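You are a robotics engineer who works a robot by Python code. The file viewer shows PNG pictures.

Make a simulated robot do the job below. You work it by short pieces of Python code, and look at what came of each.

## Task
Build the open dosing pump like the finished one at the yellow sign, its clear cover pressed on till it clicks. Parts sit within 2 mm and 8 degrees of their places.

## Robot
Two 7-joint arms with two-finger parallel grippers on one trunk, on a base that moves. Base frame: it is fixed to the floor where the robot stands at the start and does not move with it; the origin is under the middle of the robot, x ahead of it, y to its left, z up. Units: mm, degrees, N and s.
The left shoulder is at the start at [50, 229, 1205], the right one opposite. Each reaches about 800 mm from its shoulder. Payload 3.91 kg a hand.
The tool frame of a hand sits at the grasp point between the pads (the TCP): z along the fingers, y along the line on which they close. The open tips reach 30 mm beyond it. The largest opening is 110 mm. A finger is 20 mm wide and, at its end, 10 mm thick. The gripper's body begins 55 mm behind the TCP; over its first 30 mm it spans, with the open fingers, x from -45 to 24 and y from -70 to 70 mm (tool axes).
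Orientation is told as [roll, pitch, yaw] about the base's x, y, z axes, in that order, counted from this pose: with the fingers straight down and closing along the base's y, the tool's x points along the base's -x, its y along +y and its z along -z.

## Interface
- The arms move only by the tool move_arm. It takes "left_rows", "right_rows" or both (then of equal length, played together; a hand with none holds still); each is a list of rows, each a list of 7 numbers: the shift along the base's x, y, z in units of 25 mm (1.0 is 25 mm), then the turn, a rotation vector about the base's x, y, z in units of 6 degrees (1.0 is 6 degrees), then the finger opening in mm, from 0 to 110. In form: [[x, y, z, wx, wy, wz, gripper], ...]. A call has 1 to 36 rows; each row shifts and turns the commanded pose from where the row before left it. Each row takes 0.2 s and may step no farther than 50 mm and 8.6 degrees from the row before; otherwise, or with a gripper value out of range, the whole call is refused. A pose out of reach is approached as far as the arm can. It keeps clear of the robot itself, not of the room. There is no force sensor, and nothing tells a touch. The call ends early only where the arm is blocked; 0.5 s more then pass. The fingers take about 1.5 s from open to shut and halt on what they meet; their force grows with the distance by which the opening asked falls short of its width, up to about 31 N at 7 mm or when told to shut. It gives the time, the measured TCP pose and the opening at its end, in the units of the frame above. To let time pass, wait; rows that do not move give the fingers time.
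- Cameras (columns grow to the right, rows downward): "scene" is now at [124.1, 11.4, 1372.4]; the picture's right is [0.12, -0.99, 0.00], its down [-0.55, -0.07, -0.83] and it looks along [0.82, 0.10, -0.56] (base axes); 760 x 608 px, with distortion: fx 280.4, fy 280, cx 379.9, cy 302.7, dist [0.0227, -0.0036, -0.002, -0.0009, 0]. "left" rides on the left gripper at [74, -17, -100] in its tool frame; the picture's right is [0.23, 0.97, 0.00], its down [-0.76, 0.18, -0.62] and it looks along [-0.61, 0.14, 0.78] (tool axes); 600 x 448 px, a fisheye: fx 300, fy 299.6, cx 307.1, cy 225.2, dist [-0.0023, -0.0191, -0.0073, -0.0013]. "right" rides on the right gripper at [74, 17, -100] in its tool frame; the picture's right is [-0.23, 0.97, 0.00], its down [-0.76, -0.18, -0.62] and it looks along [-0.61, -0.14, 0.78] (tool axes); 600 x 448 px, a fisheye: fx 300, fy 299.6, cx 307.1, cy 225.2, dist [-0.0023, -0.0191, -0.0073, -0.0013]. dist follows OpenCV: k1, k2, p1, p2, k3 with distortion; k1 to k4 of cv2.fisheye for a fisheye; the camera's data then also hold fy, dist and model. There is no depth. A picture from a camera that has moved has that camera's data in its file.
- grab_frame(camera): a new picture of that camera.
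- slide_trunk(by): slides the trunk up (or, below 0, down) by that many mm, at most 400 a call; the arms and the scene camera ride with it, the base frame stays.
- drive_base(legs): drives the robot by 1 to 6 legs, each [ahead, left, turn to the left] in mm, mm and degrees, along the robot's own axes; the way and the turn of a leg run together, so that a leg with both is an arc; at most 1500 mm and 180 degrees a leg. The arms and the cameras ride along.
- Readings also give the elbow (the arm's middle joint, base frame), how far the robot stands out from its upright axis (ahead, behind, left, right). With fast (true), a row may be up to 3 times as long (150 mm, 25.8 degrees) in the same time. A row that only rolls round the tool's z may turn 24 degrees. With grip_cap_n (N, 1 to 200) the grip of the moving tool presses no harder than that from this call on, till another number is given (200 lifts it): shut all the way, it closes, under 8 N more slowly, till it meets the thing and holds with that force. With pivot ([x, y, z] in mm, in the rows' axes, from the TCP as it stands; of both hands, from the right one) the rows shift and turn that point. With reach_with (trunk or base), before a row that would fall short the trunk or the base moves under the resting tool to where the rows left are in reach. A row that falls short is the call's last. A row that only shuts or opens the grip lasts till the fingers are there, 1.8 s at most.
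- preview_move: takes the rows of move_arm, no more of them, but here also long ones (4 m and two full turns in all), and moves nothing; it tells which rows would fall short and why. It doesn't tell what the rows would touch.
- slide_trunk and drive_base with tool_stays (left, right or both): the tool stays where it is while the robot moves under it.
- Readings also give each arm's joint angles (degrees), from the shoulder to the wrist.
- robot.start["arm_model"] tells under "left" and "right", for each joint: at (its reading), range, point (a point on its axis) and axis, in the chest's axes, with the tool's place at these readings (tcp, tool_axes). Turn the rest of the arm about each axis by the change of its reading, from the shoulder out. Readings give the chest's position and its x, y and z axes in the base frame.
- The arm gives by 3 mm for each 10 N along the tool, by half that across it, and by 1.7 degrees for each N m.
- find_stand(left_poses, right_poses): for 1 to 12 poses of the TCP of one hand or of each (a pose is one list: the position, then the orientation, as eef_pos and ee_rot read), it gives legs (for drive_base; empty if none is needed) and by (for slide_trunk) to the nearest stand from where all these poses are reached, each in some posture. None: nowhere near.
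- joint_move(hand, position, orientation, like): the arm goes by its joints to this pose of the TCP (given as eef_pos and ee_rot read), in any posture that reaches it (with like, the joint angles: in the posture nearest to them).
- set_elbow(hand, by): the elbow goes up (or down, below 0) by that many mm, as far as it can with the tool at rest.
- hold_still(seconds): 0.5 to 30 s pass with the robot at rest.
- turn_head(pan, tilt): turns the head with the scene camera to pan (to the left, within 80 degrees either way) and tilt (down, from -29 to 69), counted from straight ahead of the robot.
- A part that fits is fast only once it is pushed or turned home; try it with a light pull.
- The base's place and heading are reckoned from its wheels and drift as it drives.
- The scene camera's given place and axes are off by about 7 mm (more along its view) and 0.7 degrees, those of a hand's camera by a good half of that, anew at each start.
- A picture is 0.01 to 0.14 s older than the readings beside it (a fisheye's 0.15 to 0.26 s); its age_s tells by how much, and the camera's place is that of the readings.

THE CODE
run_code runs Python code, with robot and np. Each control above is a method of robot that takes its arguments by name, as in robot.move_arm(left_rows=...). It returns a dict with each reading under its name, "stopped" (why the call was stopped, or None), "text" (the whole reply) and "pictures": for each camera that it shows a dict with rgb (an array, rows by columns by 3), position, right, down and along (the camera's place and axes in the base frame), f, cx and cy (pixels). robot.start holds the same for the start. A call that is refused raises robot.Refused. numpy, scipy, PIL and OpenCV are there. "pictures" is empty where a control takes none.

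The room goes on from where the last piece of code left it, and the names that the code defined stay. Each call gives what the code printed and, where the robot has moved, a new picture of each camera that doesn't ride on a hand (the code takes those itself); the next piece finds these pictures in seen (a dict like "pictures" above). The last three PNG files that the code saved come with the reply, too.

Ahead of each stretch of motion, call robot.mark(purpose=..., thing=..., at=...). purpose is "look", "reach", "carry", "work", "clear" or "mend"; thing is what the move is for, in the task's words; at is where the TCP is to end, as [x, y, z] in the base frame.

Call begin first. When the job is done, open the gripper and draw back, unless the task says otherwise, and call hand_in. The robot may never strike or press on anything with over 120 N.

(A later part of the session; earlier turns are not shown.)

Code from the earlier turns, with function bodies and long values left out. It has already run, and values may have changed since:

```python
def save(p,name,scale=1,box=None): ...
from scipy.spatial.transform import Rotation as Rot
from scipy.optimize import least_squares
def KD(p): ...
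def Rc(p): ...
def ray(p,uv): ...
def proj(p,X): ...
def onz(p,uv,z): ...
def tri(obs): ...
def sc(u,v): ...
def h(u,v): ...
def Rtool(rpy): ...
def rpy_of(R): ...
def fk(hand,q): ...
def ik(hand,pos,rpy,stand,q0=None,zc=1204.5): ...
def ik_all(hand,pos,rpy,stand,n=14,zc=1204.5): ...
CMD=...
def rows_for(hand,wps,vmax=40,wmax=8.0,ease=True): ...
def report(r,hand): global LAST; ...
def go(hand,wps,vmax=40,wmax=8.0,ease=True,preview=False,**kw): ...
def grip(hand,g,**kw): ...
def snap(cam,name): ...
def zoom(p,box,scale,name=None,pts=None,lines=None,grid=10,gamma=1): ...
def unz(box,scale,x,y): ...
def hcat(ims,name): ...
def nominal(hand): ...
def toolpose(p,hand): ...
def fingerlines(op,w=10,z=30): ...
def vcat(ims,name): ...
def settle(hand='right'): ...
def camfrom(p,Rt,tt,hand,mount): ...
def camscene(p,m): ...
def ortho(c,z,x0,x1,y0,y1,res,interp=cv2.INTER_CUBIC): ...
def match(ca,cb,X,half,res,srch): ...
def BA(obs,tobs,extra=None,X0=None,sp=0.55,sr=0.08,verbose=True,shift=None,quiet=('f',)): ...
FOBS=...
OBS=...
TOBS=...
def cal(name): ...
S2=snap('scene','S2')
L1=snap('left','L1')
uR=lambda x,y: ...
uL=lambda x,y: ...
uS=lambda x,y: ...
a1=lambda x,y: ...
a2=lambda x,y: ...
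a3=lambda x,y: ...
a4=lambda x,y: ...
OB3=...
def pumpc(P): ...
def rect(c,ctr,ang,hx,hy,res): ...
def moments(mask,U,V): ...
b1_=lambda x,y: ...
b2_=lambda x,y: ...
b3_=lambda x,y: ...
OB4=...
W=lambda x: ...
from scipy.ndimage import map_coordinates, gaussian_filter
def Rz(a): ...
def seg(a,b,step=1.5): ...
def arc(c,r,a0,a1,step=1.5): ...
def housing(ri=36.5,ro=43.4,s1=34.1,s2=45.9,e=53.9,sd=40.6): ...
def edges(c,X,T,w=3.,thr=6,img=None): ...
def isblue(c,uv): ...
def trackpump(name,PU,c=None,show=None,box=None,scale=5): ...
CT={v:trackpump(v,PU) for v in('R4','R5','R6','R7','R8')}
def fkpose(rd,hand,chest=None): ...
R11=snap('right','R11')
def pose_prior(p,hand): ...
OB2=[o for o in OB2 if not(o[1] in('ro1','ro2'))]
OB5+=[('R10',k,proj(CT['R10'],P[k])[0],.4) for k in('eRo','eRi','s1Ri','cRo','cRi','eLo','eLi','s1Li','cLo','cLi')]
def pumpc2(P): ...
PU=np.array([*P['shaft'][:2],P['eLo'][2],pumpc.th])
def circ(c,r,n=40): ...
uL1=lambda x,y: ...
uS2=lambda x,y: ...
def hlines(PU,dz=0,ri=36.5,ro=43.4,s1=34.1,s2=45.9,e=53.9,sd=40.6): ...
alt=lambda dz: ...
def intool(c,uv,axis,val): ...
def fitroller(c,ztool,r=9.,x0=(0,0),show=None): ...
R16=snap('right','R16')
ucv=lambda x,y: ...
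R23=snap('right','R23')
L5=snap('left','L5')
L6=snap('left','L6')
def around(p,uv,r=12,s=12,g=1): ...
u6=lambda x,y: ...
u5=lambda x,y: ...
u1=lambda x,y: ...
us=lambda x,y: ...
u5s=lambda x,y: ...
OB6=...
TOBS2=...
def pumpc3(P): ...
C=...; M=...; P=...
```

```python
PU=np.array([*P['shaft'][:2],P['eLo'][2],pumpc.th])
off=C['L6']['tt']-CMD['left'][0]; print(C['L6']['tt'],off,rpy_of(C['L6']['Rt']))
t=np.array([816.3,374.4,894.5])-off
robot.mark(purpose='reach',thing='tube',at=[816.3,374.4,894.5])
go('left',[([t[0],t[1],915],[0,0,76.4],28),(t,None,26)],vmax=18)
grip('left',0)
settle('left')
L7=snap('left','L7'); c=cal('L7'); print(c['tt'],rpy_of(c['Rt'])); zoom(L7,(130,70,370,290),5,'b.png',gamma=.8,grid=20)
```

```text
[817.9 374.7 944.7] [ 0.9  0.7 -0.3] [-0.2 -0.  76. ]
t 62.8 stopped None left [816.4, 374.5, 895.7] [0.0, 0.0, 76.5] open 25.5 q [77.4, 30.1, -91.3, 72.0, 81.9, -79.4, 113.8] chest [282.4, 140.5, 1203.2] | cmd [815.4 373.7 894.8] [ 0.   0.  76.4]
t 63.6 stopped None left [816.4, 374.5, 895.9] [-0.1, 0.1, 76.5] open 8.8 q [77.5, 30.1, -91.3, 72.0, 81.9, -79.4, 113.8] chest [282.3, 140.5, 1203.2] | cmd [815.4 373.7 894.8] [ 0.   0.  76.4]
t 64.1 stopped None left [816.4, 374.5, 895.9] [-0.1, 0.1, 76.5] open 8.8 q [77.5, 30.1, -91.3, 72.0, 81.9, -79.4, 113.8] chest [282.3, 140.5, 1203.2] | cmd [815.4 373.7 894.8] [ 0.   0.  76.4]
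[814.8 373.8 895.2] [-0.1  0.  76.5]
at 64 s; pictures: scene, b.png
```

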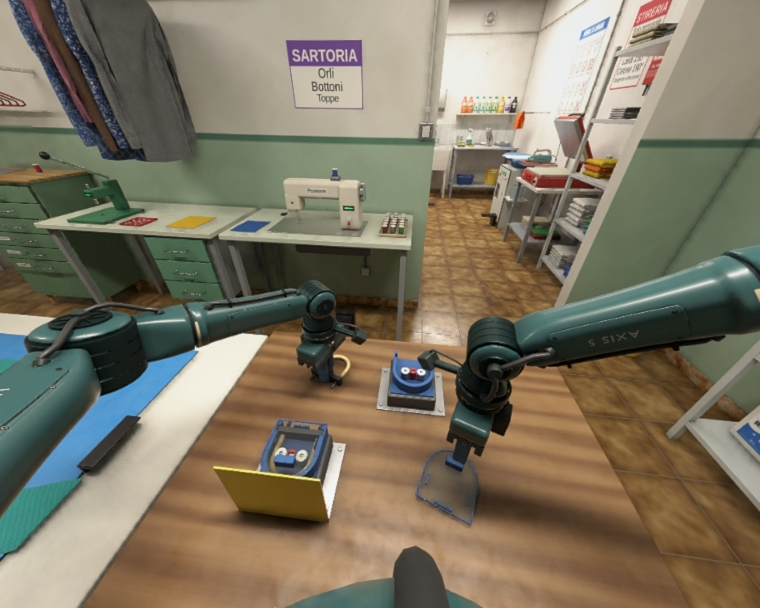

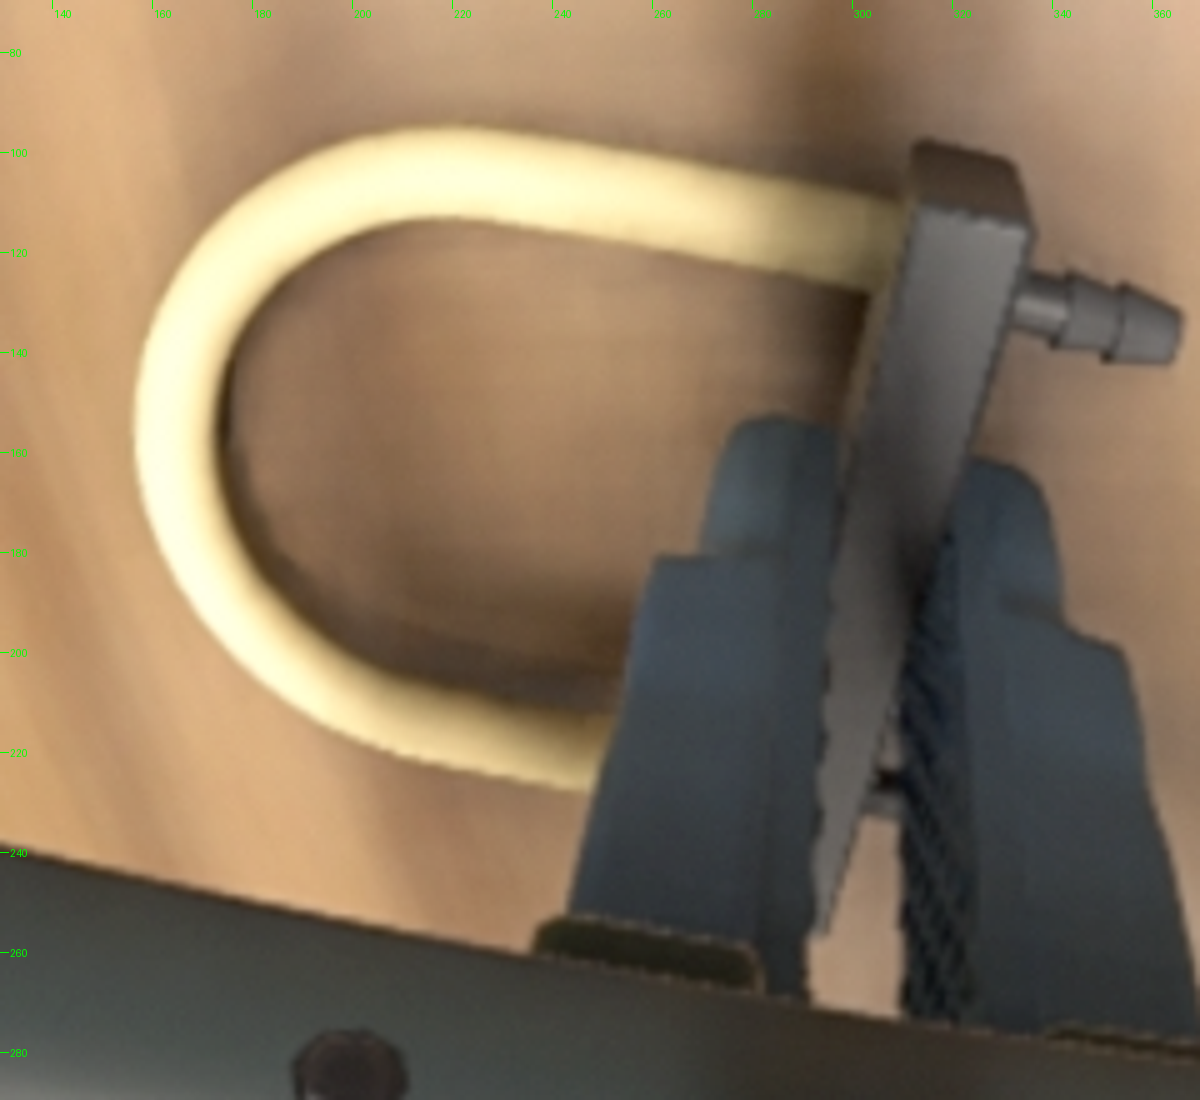

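```python
# tube frame: origin = middle of the bar's top; x points away from the loop (as the pump's x), y along the bar
def tubemodel(g):
    L,T,H,ht,R,r,xc=g
    cl=np.vstack([arc((xc,0,-ht),R,90,270,2),seg((xc,R,-ht),(-T/2-3,R,-ht),2),seg((xc,-R,-ht),(-T/2-3,-R,-ht),2)][0:1]+[])
    return cl
def tubecl(g):
    L,T,H,ht,R,r,xc=g; a=np.radians(np.linspace(92,268,46)); s=np.linspace(0,1,14)
    A=np.c_[xc+R*np.cos(a),R*np.sin(a),0*a-ht,-np.sin(a),np.cos(a),0*a]
    B=[np.c_[xc+s*(-T/2-5-xc),0*s+k*R,0*s-ht,1+0*s,0*s,0*s] for k in(1,-1)]
    return np.vstack([A]+B)
def tubesil(c,g,Rw,tw):
    E=tubecl(g); X=E[:,:3]@Rw.T+tw; T=E[:,3:]@Rw.T; d=X-c['position']; n=np.cross(T,d); n/=np.linalg.norm(n,axis=1)[:,None]
    return np.vstack([X+g[5]*n,X-g[5]*n]),np.vstack([T,T]),np.vstack([X,X])
def isyellow(c,uv):
    a=gaussian_filter(c['rgb'].astype(float),(.7,.7,0)); v=np.stack([map_coordinates(a[...,k],[uv[:,1],uv[:,0]],order=1) for k in range(3)],-1); return (v[:,1]>.86*v[:,0])&(v[:,2]<.9*v[:,1])&(v[:,0]>110)
def yimg(c):
    a=gaussian_filter(c['rgb'].astype(float),(.5,.5,0)); return a[...,1:2]
def pose6(x): return Rot.from_euler('xyz',x[3:6],degrees=True).as_matrix(),np.array(x[:3])
def corner(g,k):
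    L,T,H=g[:3]; return np.array([{'l':-T/2,'n':T/2}[k[1]],{'n':L/2,'f':-L/2}[k[0]],-H if k.endswith('b') else 0])
u7=lambda x,y:unz((130,70),5,x,y)
cams={'L5':C['L5'],'L6':C['L6'],'L1':C['L1'],'S2':C['S2'],'L7':cal('L7')}
grp={'L5':0,'L6':0,'L1':0,'S2':0,'L7':1}
CO=[(v,k[2:],uv,s) for v,k,uv,s in OB6 if k.startswith('b_')]+[('L6','nlb',u6(924,95),.6),('L6','nnb',u6(1014,112),.6),('L1','fnb',u1(556,270),.8),('S2','nnb',us(1080,455),.7),
 ('L7','nl',u7(914,201),.5),('L7','nn',u7(1034,224),.5),('L7','nlb',u7(915,137),.6),('L7','nnb',u7(1016,158),.6),('L7','fn',u7(828,935),.6)]
def fittube(cams,grp,CO,x0,g0,fixg=False,ws=(5,3,2,1.5)):
    ng=len(x0); x=np.r_[g0,np.ravel(x0)]
    for w in ws:
        ED={}
        for v,c in cams.items():
            Rw,tw=pose6(x[7+6*grp[v]:]); X,T,Xc=tubesil(c,x[:7],Rw,tw); sc_=np.linalg.norm(proj(c,X)-proj(c,Xc),axis=1).mean()
            q,n,ok=edges(c,X,T,min(w,sc_*.8),thr=8,img=yimg(c)); ok&=isyellow(c,proj(c,Xc)); ED[v]=(q,n,ok)
        def f(x):
            r=[]
            for v,c in cams.items():
                Rw,tw=pose6(x[7+6*grp[v]:]); q,n,ok=ED[v]; X,_,_=tubesil(c,x[:7],Rw,tw); r.append(((proj(c,X)-q)*n).sum(1)[ok]/1.0)
            for v,k,uv,s in CO:
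                if v in cams: Rw,tw=pose6(x[7+6*grp[v]:]); r.append((proj(cams[v],Rw@corner(x[:7],k)+tw)[0]-uv)/s)
            r.append((x[:7]-g0)/(.02 if fixg else 3)); return np.concatenate(r)
        s=least_squares(f,x,loss='soft_l1',f_scale=.7); x=s.x
    sd=np.sqrt(np.diag(np.linalg.pinv(s.jac.T@s.jac)))
    print('g',np.round(x[:7],2).tolist(),np.round(sd[:7],2).tolist())
    for i in range(ng): print('pose',np.round(x[7+6*i:13+6*i],2).tolist(),np.round(sd[7+6*i:13+6*i],2).tolist())
    return x[:7],x[7:].reshape(-1,6),ED
def tubelines(c,g,x):
    Rw,tw=pose6(x); X,_,_=tubesil(c,g,Rw,tw); n=len(X)//2; Ls=[proj(c,X[o+a:o+b]) for o in(0,n) for a,b in((0,46),(46,60),(60,74))]
    cs=lambda ks:proj(c,np.vstack([np.linspace(Rw@corner(g,ks[i])+tw,Rw@corner(g,ks[i+1])+tw,8) for i in range(len(ks)-1)]))
    return Ls+[cs(['nl','nn','fn','fl','nl','nlb','nnb','nn'])]
GT,XT,ED=fittube(cams,grp,CO,[[817.1,374.2,881.7,0,-4,166.3],[815.5,374.2,881.4,0,-2,166.4]],np.array([78.3,9.7,21,11,31,4,-40.]))
zoom(L7,(130,70,370,290),5,'b.png',gamma=.8,grid=20,lines=tubelines(cams['L7'],GT,XT[1]))
hcat([zoom(L6,(180,60,360,210),4,lines=tubelines(cams['L6'],GT,XT[0]),grid=0),zoom(L1,(170,168,235,230),9,lines=tubelines(cams['L1'],GT,XT[0]),grid=0)],'a.png')
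```

```text
g [78.42, 9.44, 20.46, 12.03, 30.82, 3.89, -39.59] [0.4, 0.19, 1.08, 0.49, 0.12, 0.04, 0.25]
pose [817.12, 374.1, 881.74, 0.26, 0.17, 166.27] [0.13, 0.2, 0.5, 0.52, 0.55, 0.19]
pose [815.1, 374.48, 881.81, 0.2, -0.14, 166.97] [0.16, 0.29, 0.71, 0.54, 0.5, 0.26]
at 64 s; pictures: b.png, a.png
```

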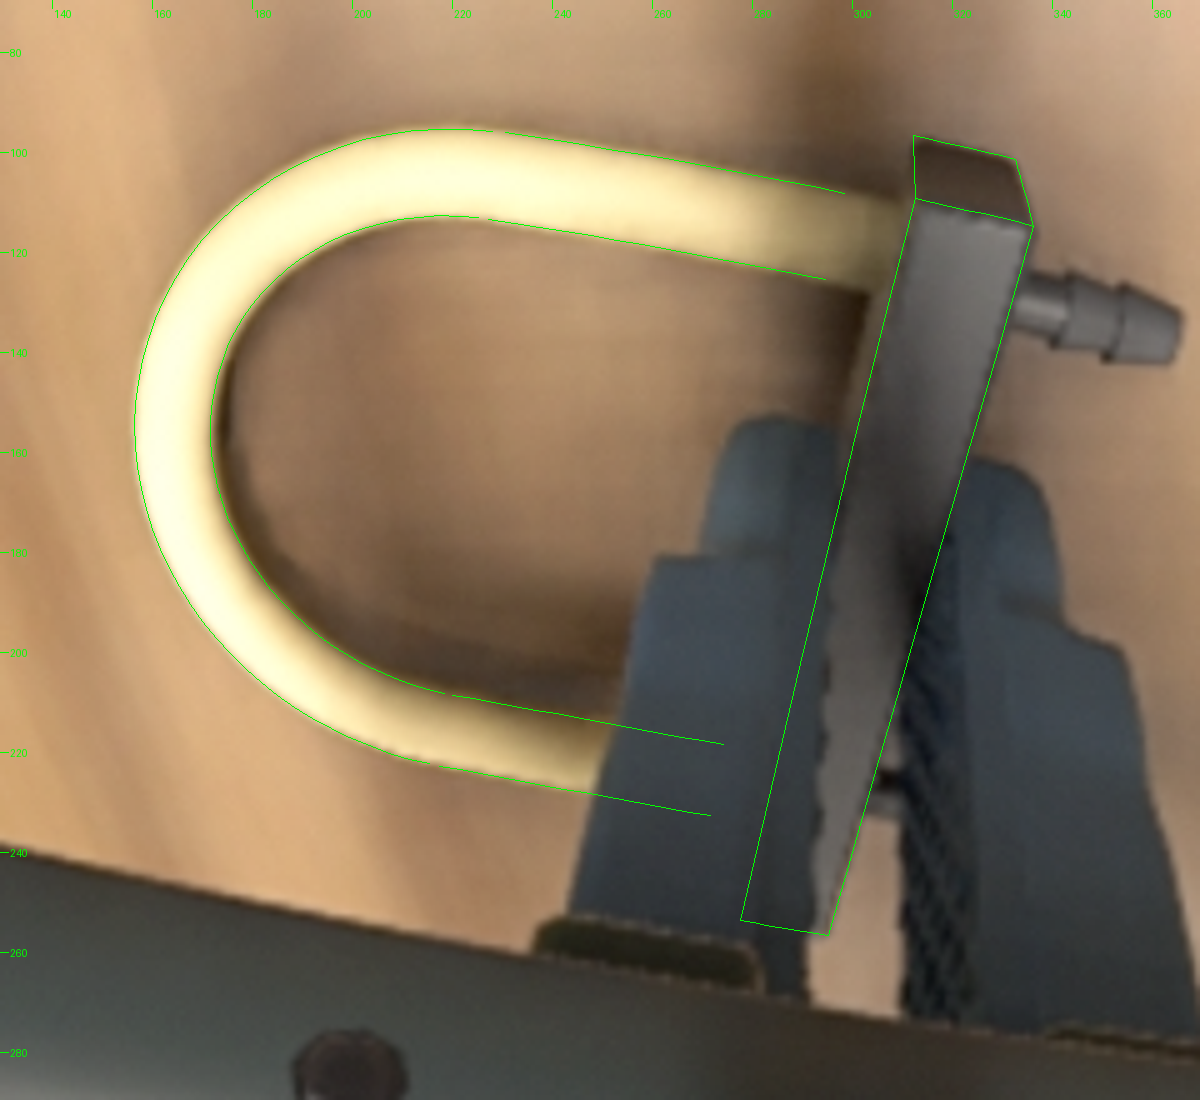

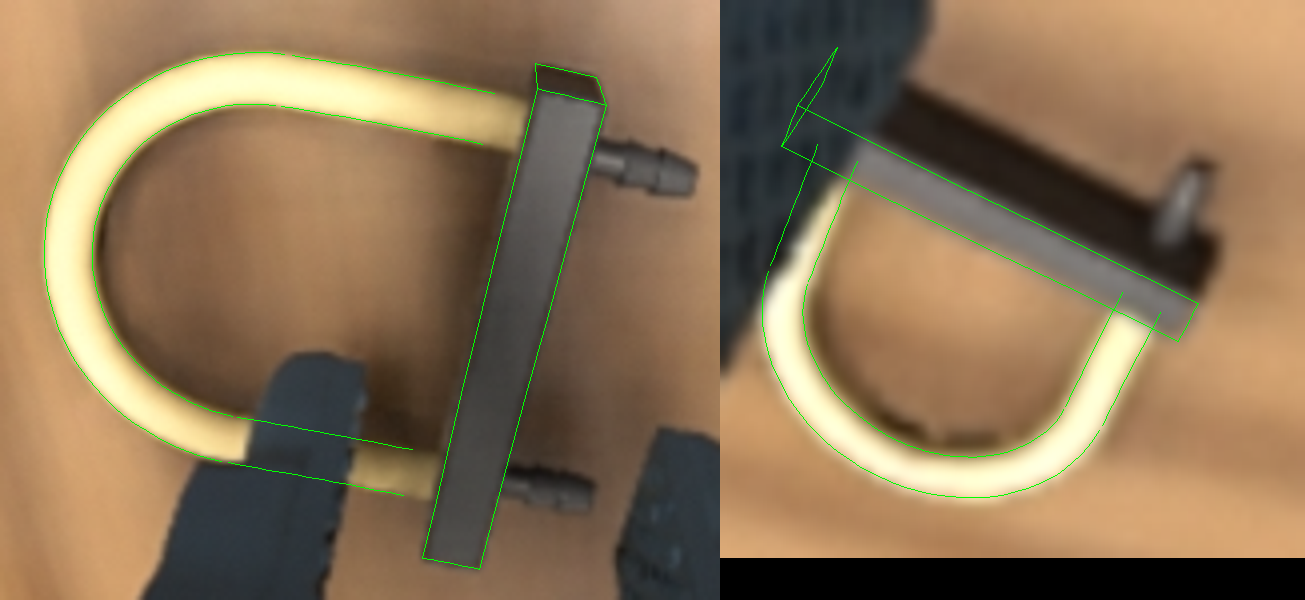

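```python
c7=cams['L7']; Rw,tw=pose6(XT[1]); Rin=c7['Rt'].T@Rw; tin=c7['Rt'].T@(tw-c7['tt']); print('in hand',tin,np.round(Rin,3).tolist())
def tool_for(Rin,tin,Rw,tw):
    Rt=Rw@Rin.T; return tw-Rt@tin,rpy_of(Rt)
tg,rp=tool_for(Rin,tin,Rz(PU[3]),PU[:3]+Rz(PU[3])@[39.8,0,4+21.2]); print(tg,rp)
wps=[([816,372,935],[0,0,76.4],0),([840,290,992],[0,0,0],0),([861,190,988],[0,0,-76],0),(tg+[0,0,12],[0,0,rp[2]],0),(tg,None,0)]
go('left',wps,preview=True,vmax=30)
robot.mark(purpose='carry',thing='tube',at=[float(tg[0]),float(tg[1]),940])
go('left',wps,vmax=30)
settle('left')
L8=snap('left','L8'); c=CT['L8']=trackpump('L8',PU)
Rw=c['Rt']@Rin; tw=c['tt']+c['Rt']@tin; x8=np.r_[tw,Rot.from_matrix(Rw).as_euler('xyz',degrees=True)]; print(x8)
zoom(L8,(130,70,370,290),5,'b.png',gamma=.8,grid=20,lines=tubelines(c,GT,x8)+[proj(c,hlines(PU))]); zoom(L8,(130,70,370,290),5,'a.png',gamma=.8,grid=20)
```

```text
in hand [-0.8 -0.1 13.4] [[0.008, 1.0, -0.003], [1.0, -0.008, -0.004], [-0.004, -0.003, -1.0]]
[862.9 181.9 967.7] [ -0.3  -0.2 -84.9]
23 every row is in reach
t 69.2 stopped None left [861.8, 181.9, 967.9] [0.0, 0.1, -84.8] open 8.8 q [84.1, -4.2, -88.5, 41.6, 84.5, -87.0, -44.4] chest [284.0, 140.9, 1206.8] | cmd [862.9 181.9 967.7] [  0.    0.  -84.9]
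t 69.7 stopped None left [861.9, 181.9, 967.6] [0.0, 0.1, -84.8] open 8.8 q [84.1, -4.2, -88.5, 41.5, 84.5, -87.0, -44.3] chest [284.0, 140.9, 1206.8] | cmd [862.9 181.9 967.7] [  0.    0.  -84.9]
L8 tool [861.68, 181.45, 967.15] [0.06, 0.17, -84.81] d [-0.12, 0.05, 0.07, 0.01, -0.03, -0.07] n 124 med 0.38 cmd [862.9 181.9 967.7]
[861.6 180.7 953.8   0.3  -0.3   5.7]
at 70 s; pictures: scene, b.png, a.png
```

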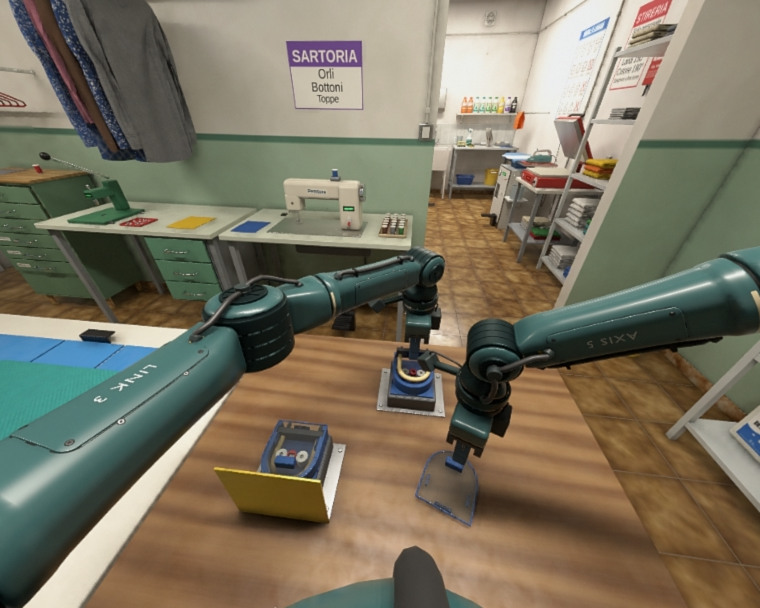

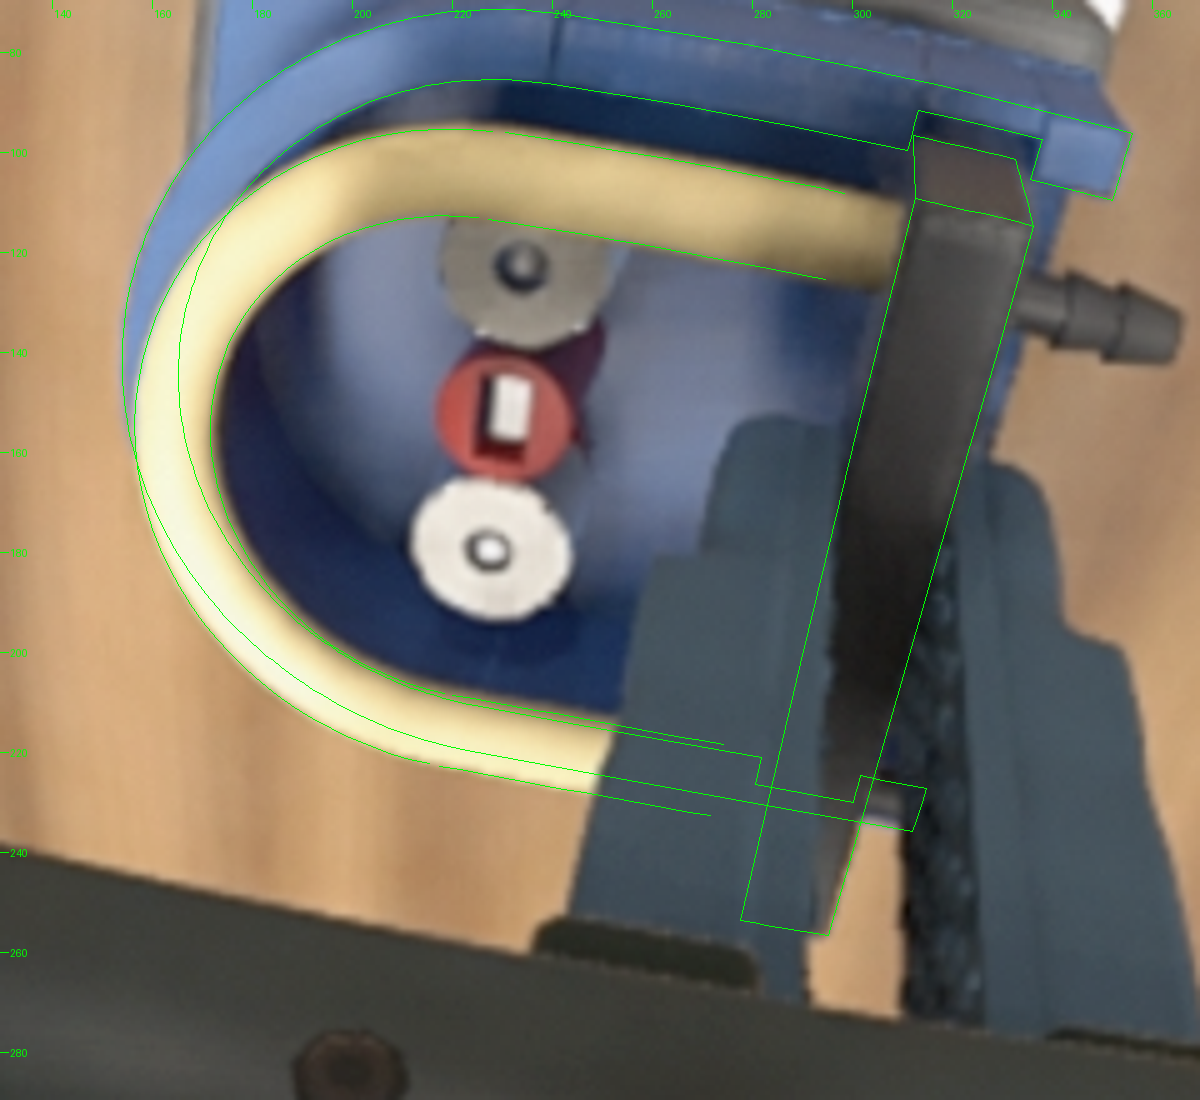

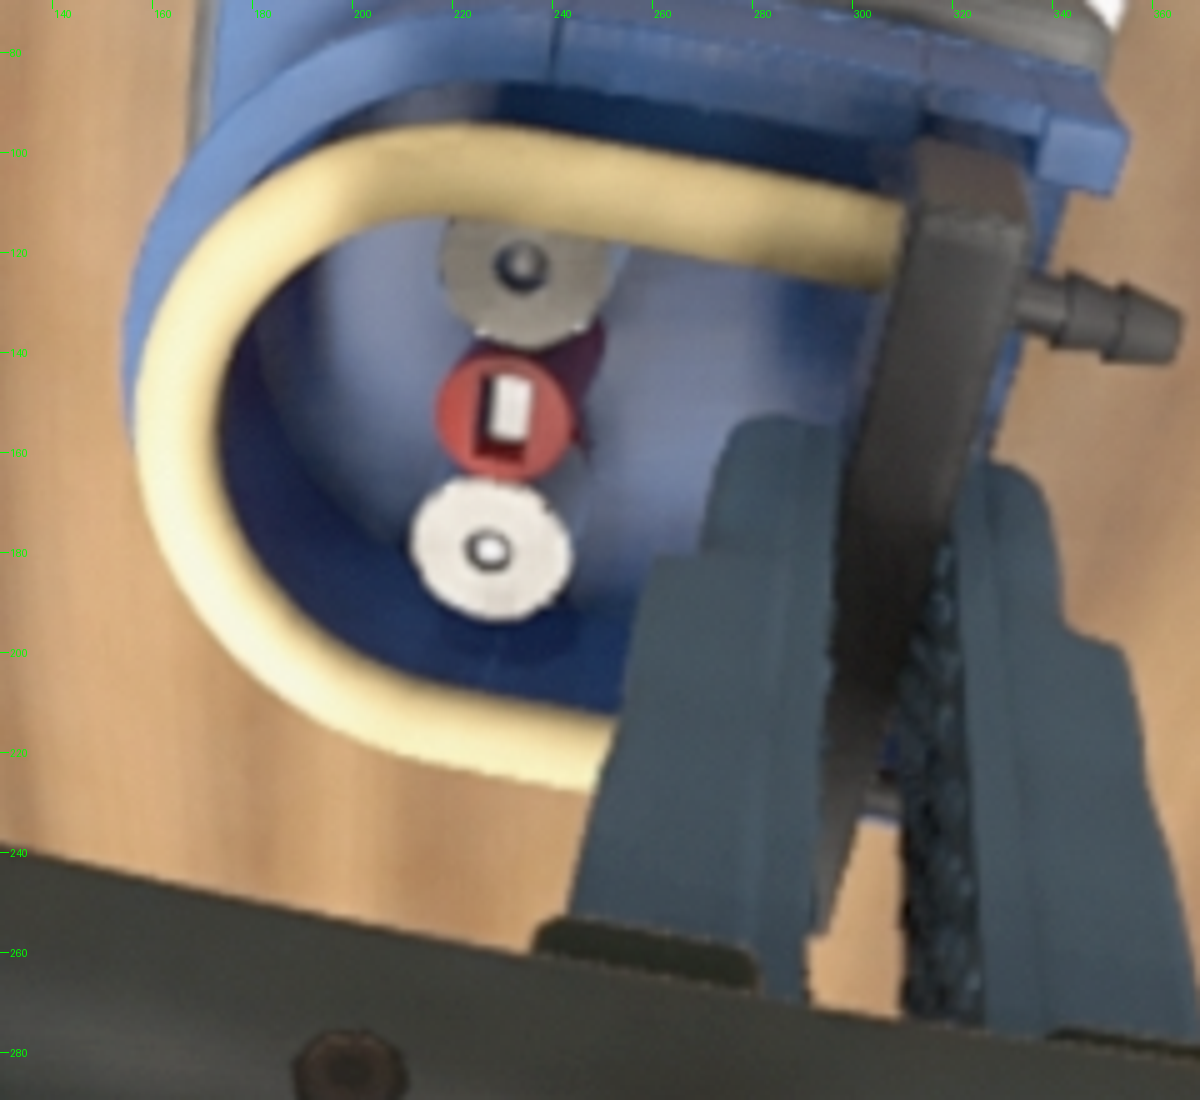

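```python
zoom(L8,(295,80,365,125),16,'a.png',gamma=.7)
ra=onz(CT['R22'],unz((240,40),6,589,477),926.4)[0]; rb=onz(CT['R21'],unz((260,130),8,572,930),926.4)[0]; print(ra,rb)
print(onz(c,[u7(521,266),u7(488,550)],926.4), onz(c,[u7(504,417)],928.2),onz(CT['R22'],unz((240,40),6,620,636),928.2))
```

```text
[821.2 193.8 926.4] [824.3 160.2 926.4]
[[821.1 193.7 926.4]
 [824.3 160.3 926.4]] [[823.1 177.7 928.2]] [[822.8 177.6 928.2]]
at 70 s; pictures: a.png
```

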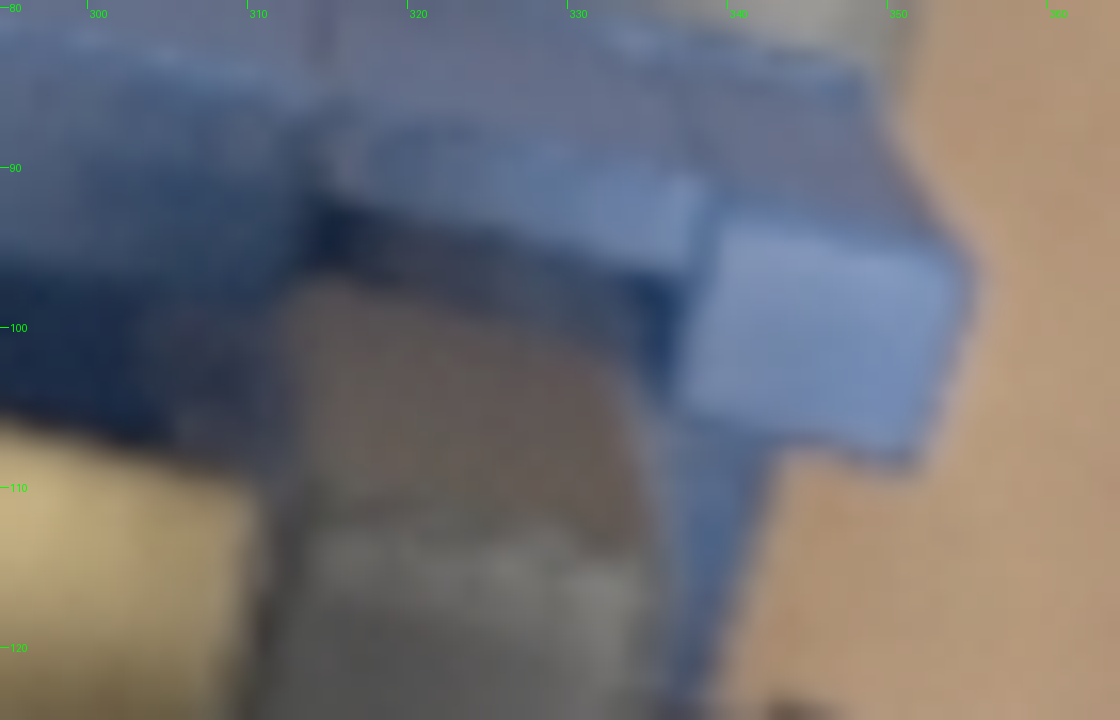

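```python
robot.mark(purpose='work',thing='tube',at=[863,181.7,940])
p0=CMD['left'][0]+[1.3,0.3,0]
go('left',[(p0+[0,0,-1],[-0.1,0,-85.0],0)])
go('left',[(p0+[0,0,-15],None,0)],vmax=3,ease=False)
settle('left')
L9=snap('left','L9'); c=CT['L9']=trackpump('L9',PU)
Rw=c['Rt']@Rin; tw=c['tt']+c['Rt']@tin; x9=np.r_[tw,Rot.from_matrix(Rw).as_euler('xyz',degrees=True)]; print(x9,Rz(PU[3]).T@(tw-PU[:3]))
zoom(L9,(130,70,370,290),5,'b.png',gamma=.8,grid=20,lines=tubelines(c,GT,x9))
```

```text
t 70.1 stopped None left [863.8, 182.2, 966.8] [-0.1, 0.1, -84.8] open 8.8 q [84.1, -4.7, -88.4, 40.3, 84.5, -87.0, -45.1] chest [284.1, 140.8, 1206.8] | cmd [864.2 182.2 966.7] [ -0.1   0.  -85. ]
t 71.5 stopped None left [863.5, 181.9, 951.3] [-0.4, -0.1, -84.9] open 8.8 q [83.7, -5.1, -91.4, 39.0, 86.9, -84.8, -45.8] chest [283.2, 139.6, 1205.1] | cmd [864.2 182.2 952.7] [ -0.1   0.  -85. ]
t 72.0 stopped None left [863.5, 181.9, 951.2] [-0.4, -0.1, -84.9] open 8.8 q [83.7, -5.2, -91.4, 39.0, 86.9, -84.8, -45.8] chest [283.2, 139.5, 1205.1] | cmd [864.2 182.2 952.7] [ -0.1   0.  -85. ]
L9 tool [863.36, 182.29, 951.88] [-0.12, -0.03, -84.78] d [-0.07, 1.18, 0.54, 0.01, -0.19, 0.07] n 278 med 0.25 cmd [864.2 182.2 952.7]
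[863.3 181.5 938.5   0.1  -0.1   5.7] [40.3  0.4  9.4]
at 72 s; pictures: scene, b.png
```

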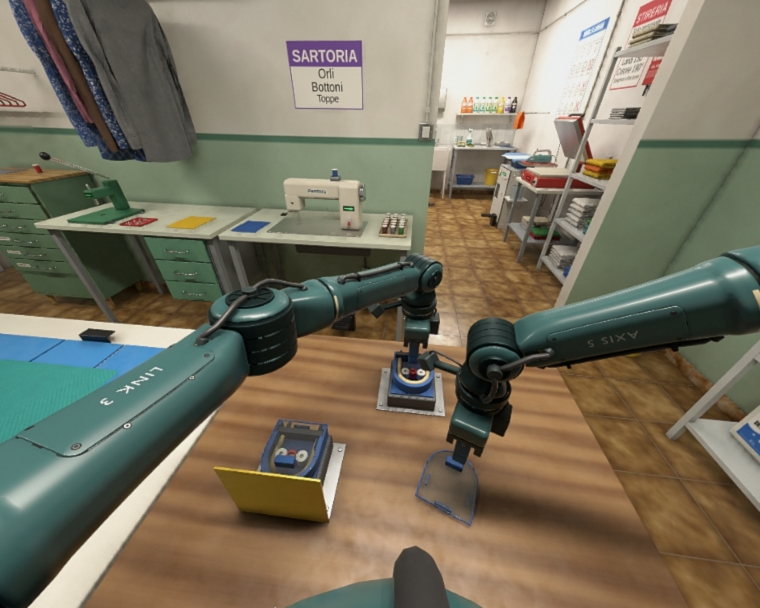

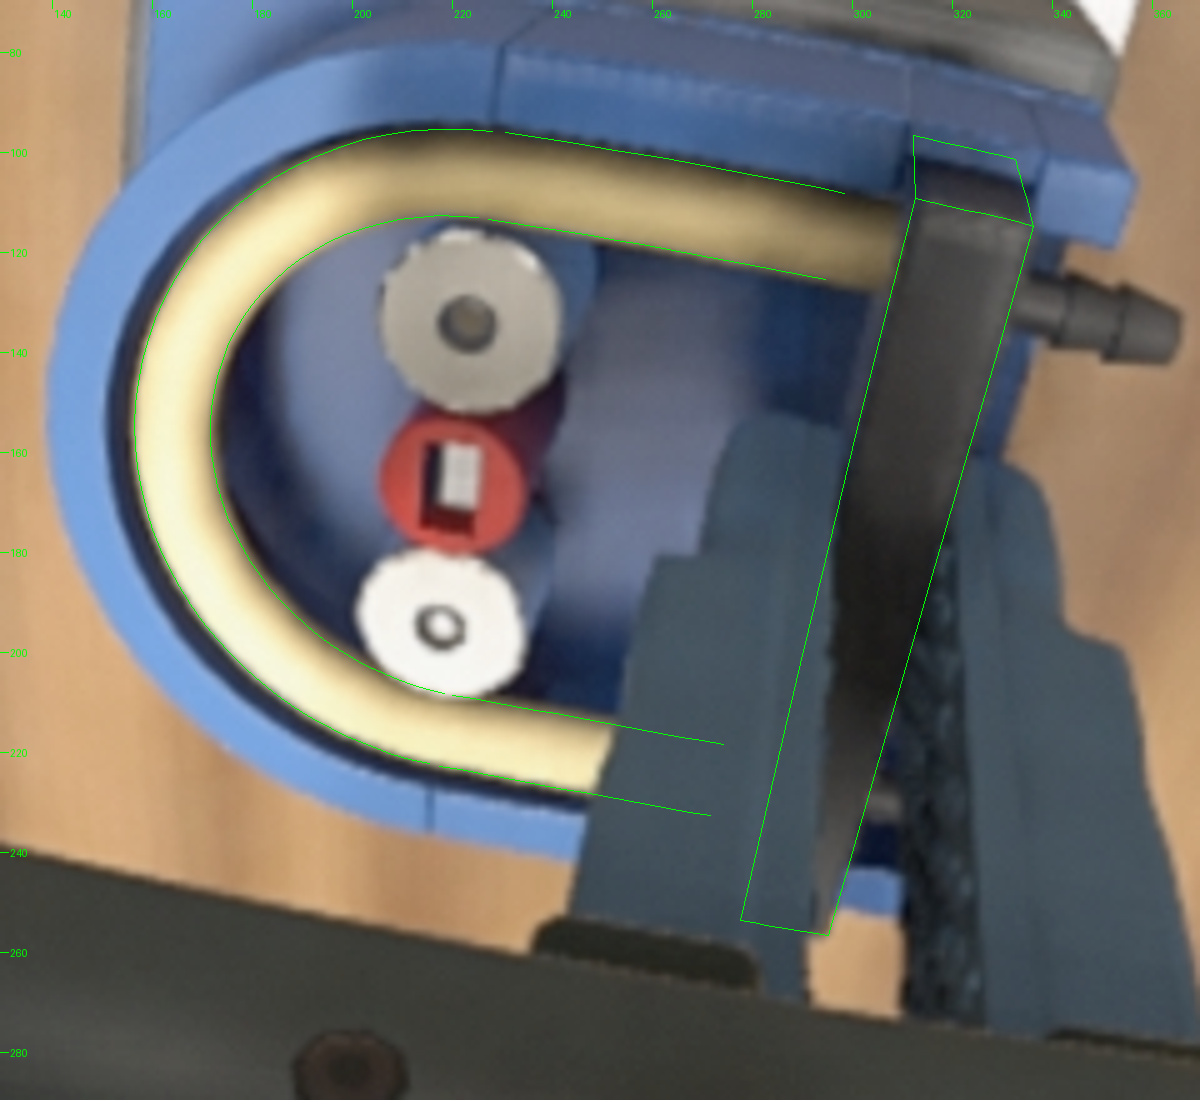

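```python
go('left',[([863.9,181.9,937.0],None,0)],vmax=4,ease=False)
settle('left')
L10=snap('left','L10'); c=CT['L10']=trackpump('L10',PU)
Rw=c['Rt']@Rin; tw=c['tt']+c['Rt']@tin; x10=np.r_[tw,Rot.from_matrix(Rw).as_euler('xyz',degrees=True)]; print(x10,Rz(PU[3]).T@(tw-PU[:3]))
zoom(L10,(120,70,370,290),5,'b.png',gamma=.8,grid=20,lines=tubelines(c,GT,x10))
# the sample's tube for comparison
sc_=(P['sR']+P['sL'])/2; sth=np.degrees(np.arctan2(*(P['smL']-P['smR'])[1::-1]))-90; print('sample',sc_,sth)
sb=tri([(C['L5'],u5s(433,178)),(C['L1'],uL1(126,660))]),tri([(C['L5'],u5s(378,860)),(C['L1'],uL1(626,712))]); print(sb)
```

```text
t 73.0 stopped None left [863.8, 182.2, 940.9] [-0.2, 0.0, -84.8] open 8.8 q [82.6, -5.6, -91.6, 38.1, 86.2, -83.8, -46.3] chest [283.0, 140.9, 1206.1] | cmd [863.9 181.9 937. ] [ -0.1   0.  -85. ]
t 73.5 stopped None left [863.8, 182.2, 940.9] [-0.2, 0.0, -84.8] open 8.8 q [82.6, -5.6, -91.5, 38.1, 86.1, -83.8, -46.2] chest [283.0, 141.1, 1205.9] | cmd [863.9 181.9 937. ] [ -0.1   0.  -85. ]
L10 tool [863.37, 182.22, 941.11] [0.09, 0.02, -84.73] d [0.21, 0.27, 0.07, 0.03, -0.16, 0.07] n 285 med 0.25 cmd [863.9 181.9 937. ]
[863.3 181.4 927.7   0.2  -0.3   5.8] [40.4  0.3 -1.4]
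sample [605.9 346.5 926.3] 5.8679404979586565
((array([649.6, 311.3, 927.7]), [array([-0.3,  0.3]), array([-0.3, -0.1])]), (array([641.2, 389.9, 927.7]), [array([-0.2,  0.3]), array([-0.2, -0.2])]))
at 74 s; pictures: scene, b.png
```

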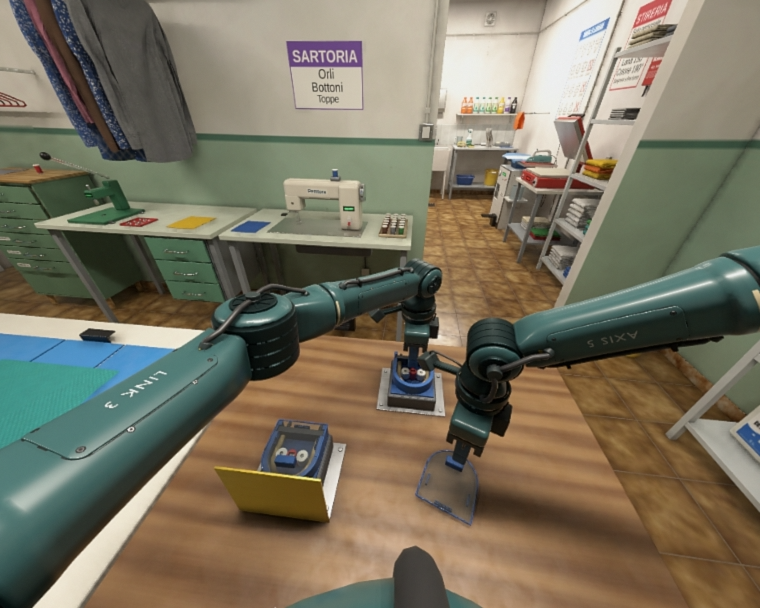

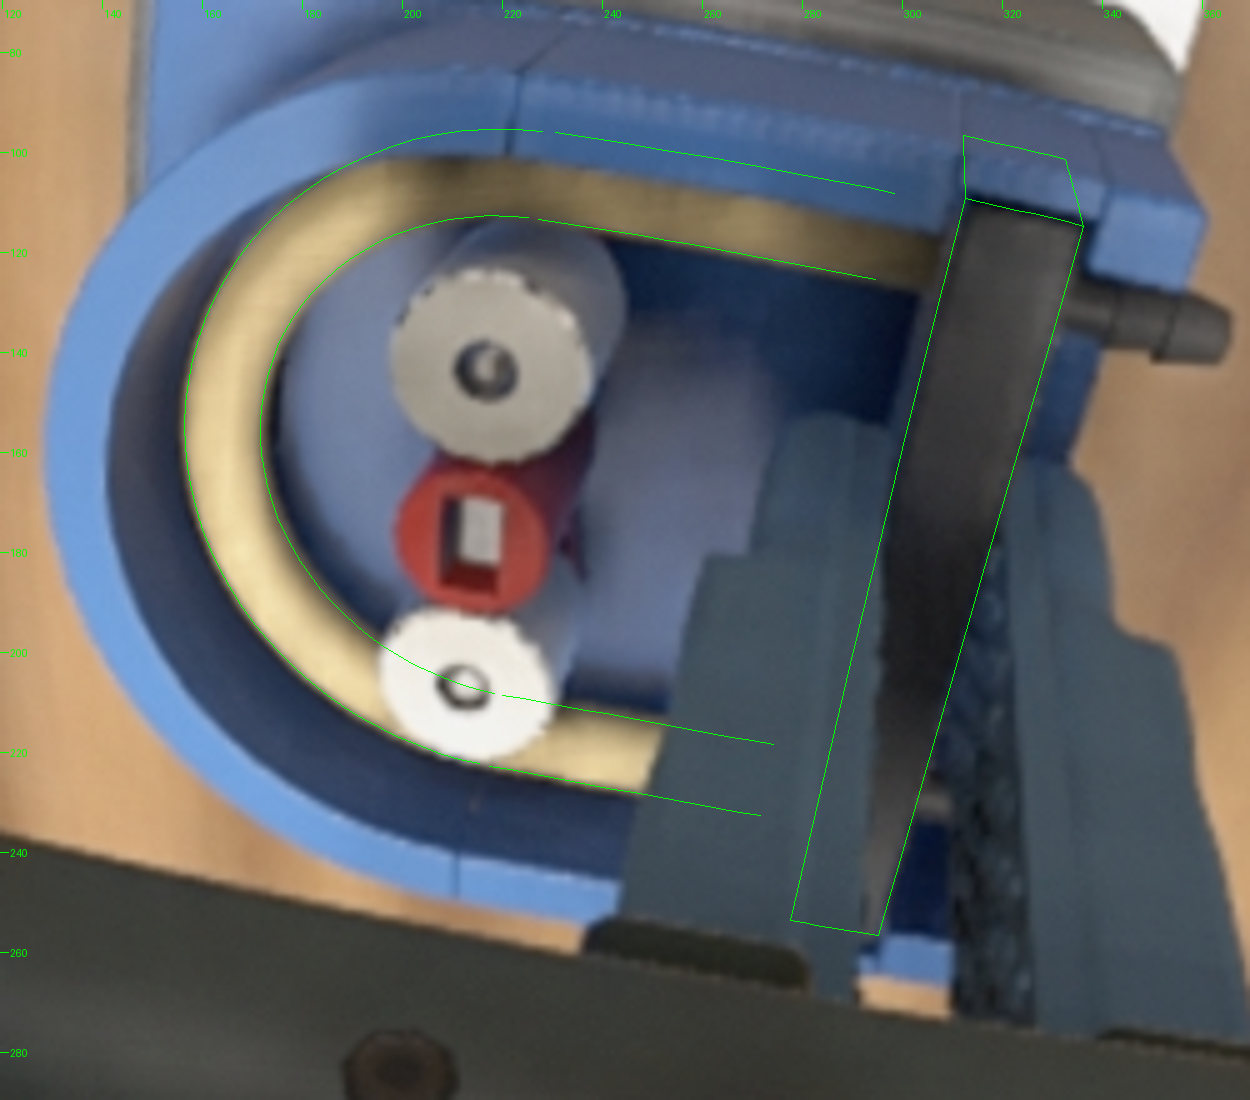

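```python
bC=(175,60,365,215); zoom(R23,bC,7,'a.png')
zoom(R11,(275,220,375,300),10,'b.png',gamma=.8); zoom(S2,(410,442,487,530),11,'c.png',gamma=.8)
```

```text
at 74 s; pictures: a.png, b.png, c.png
```

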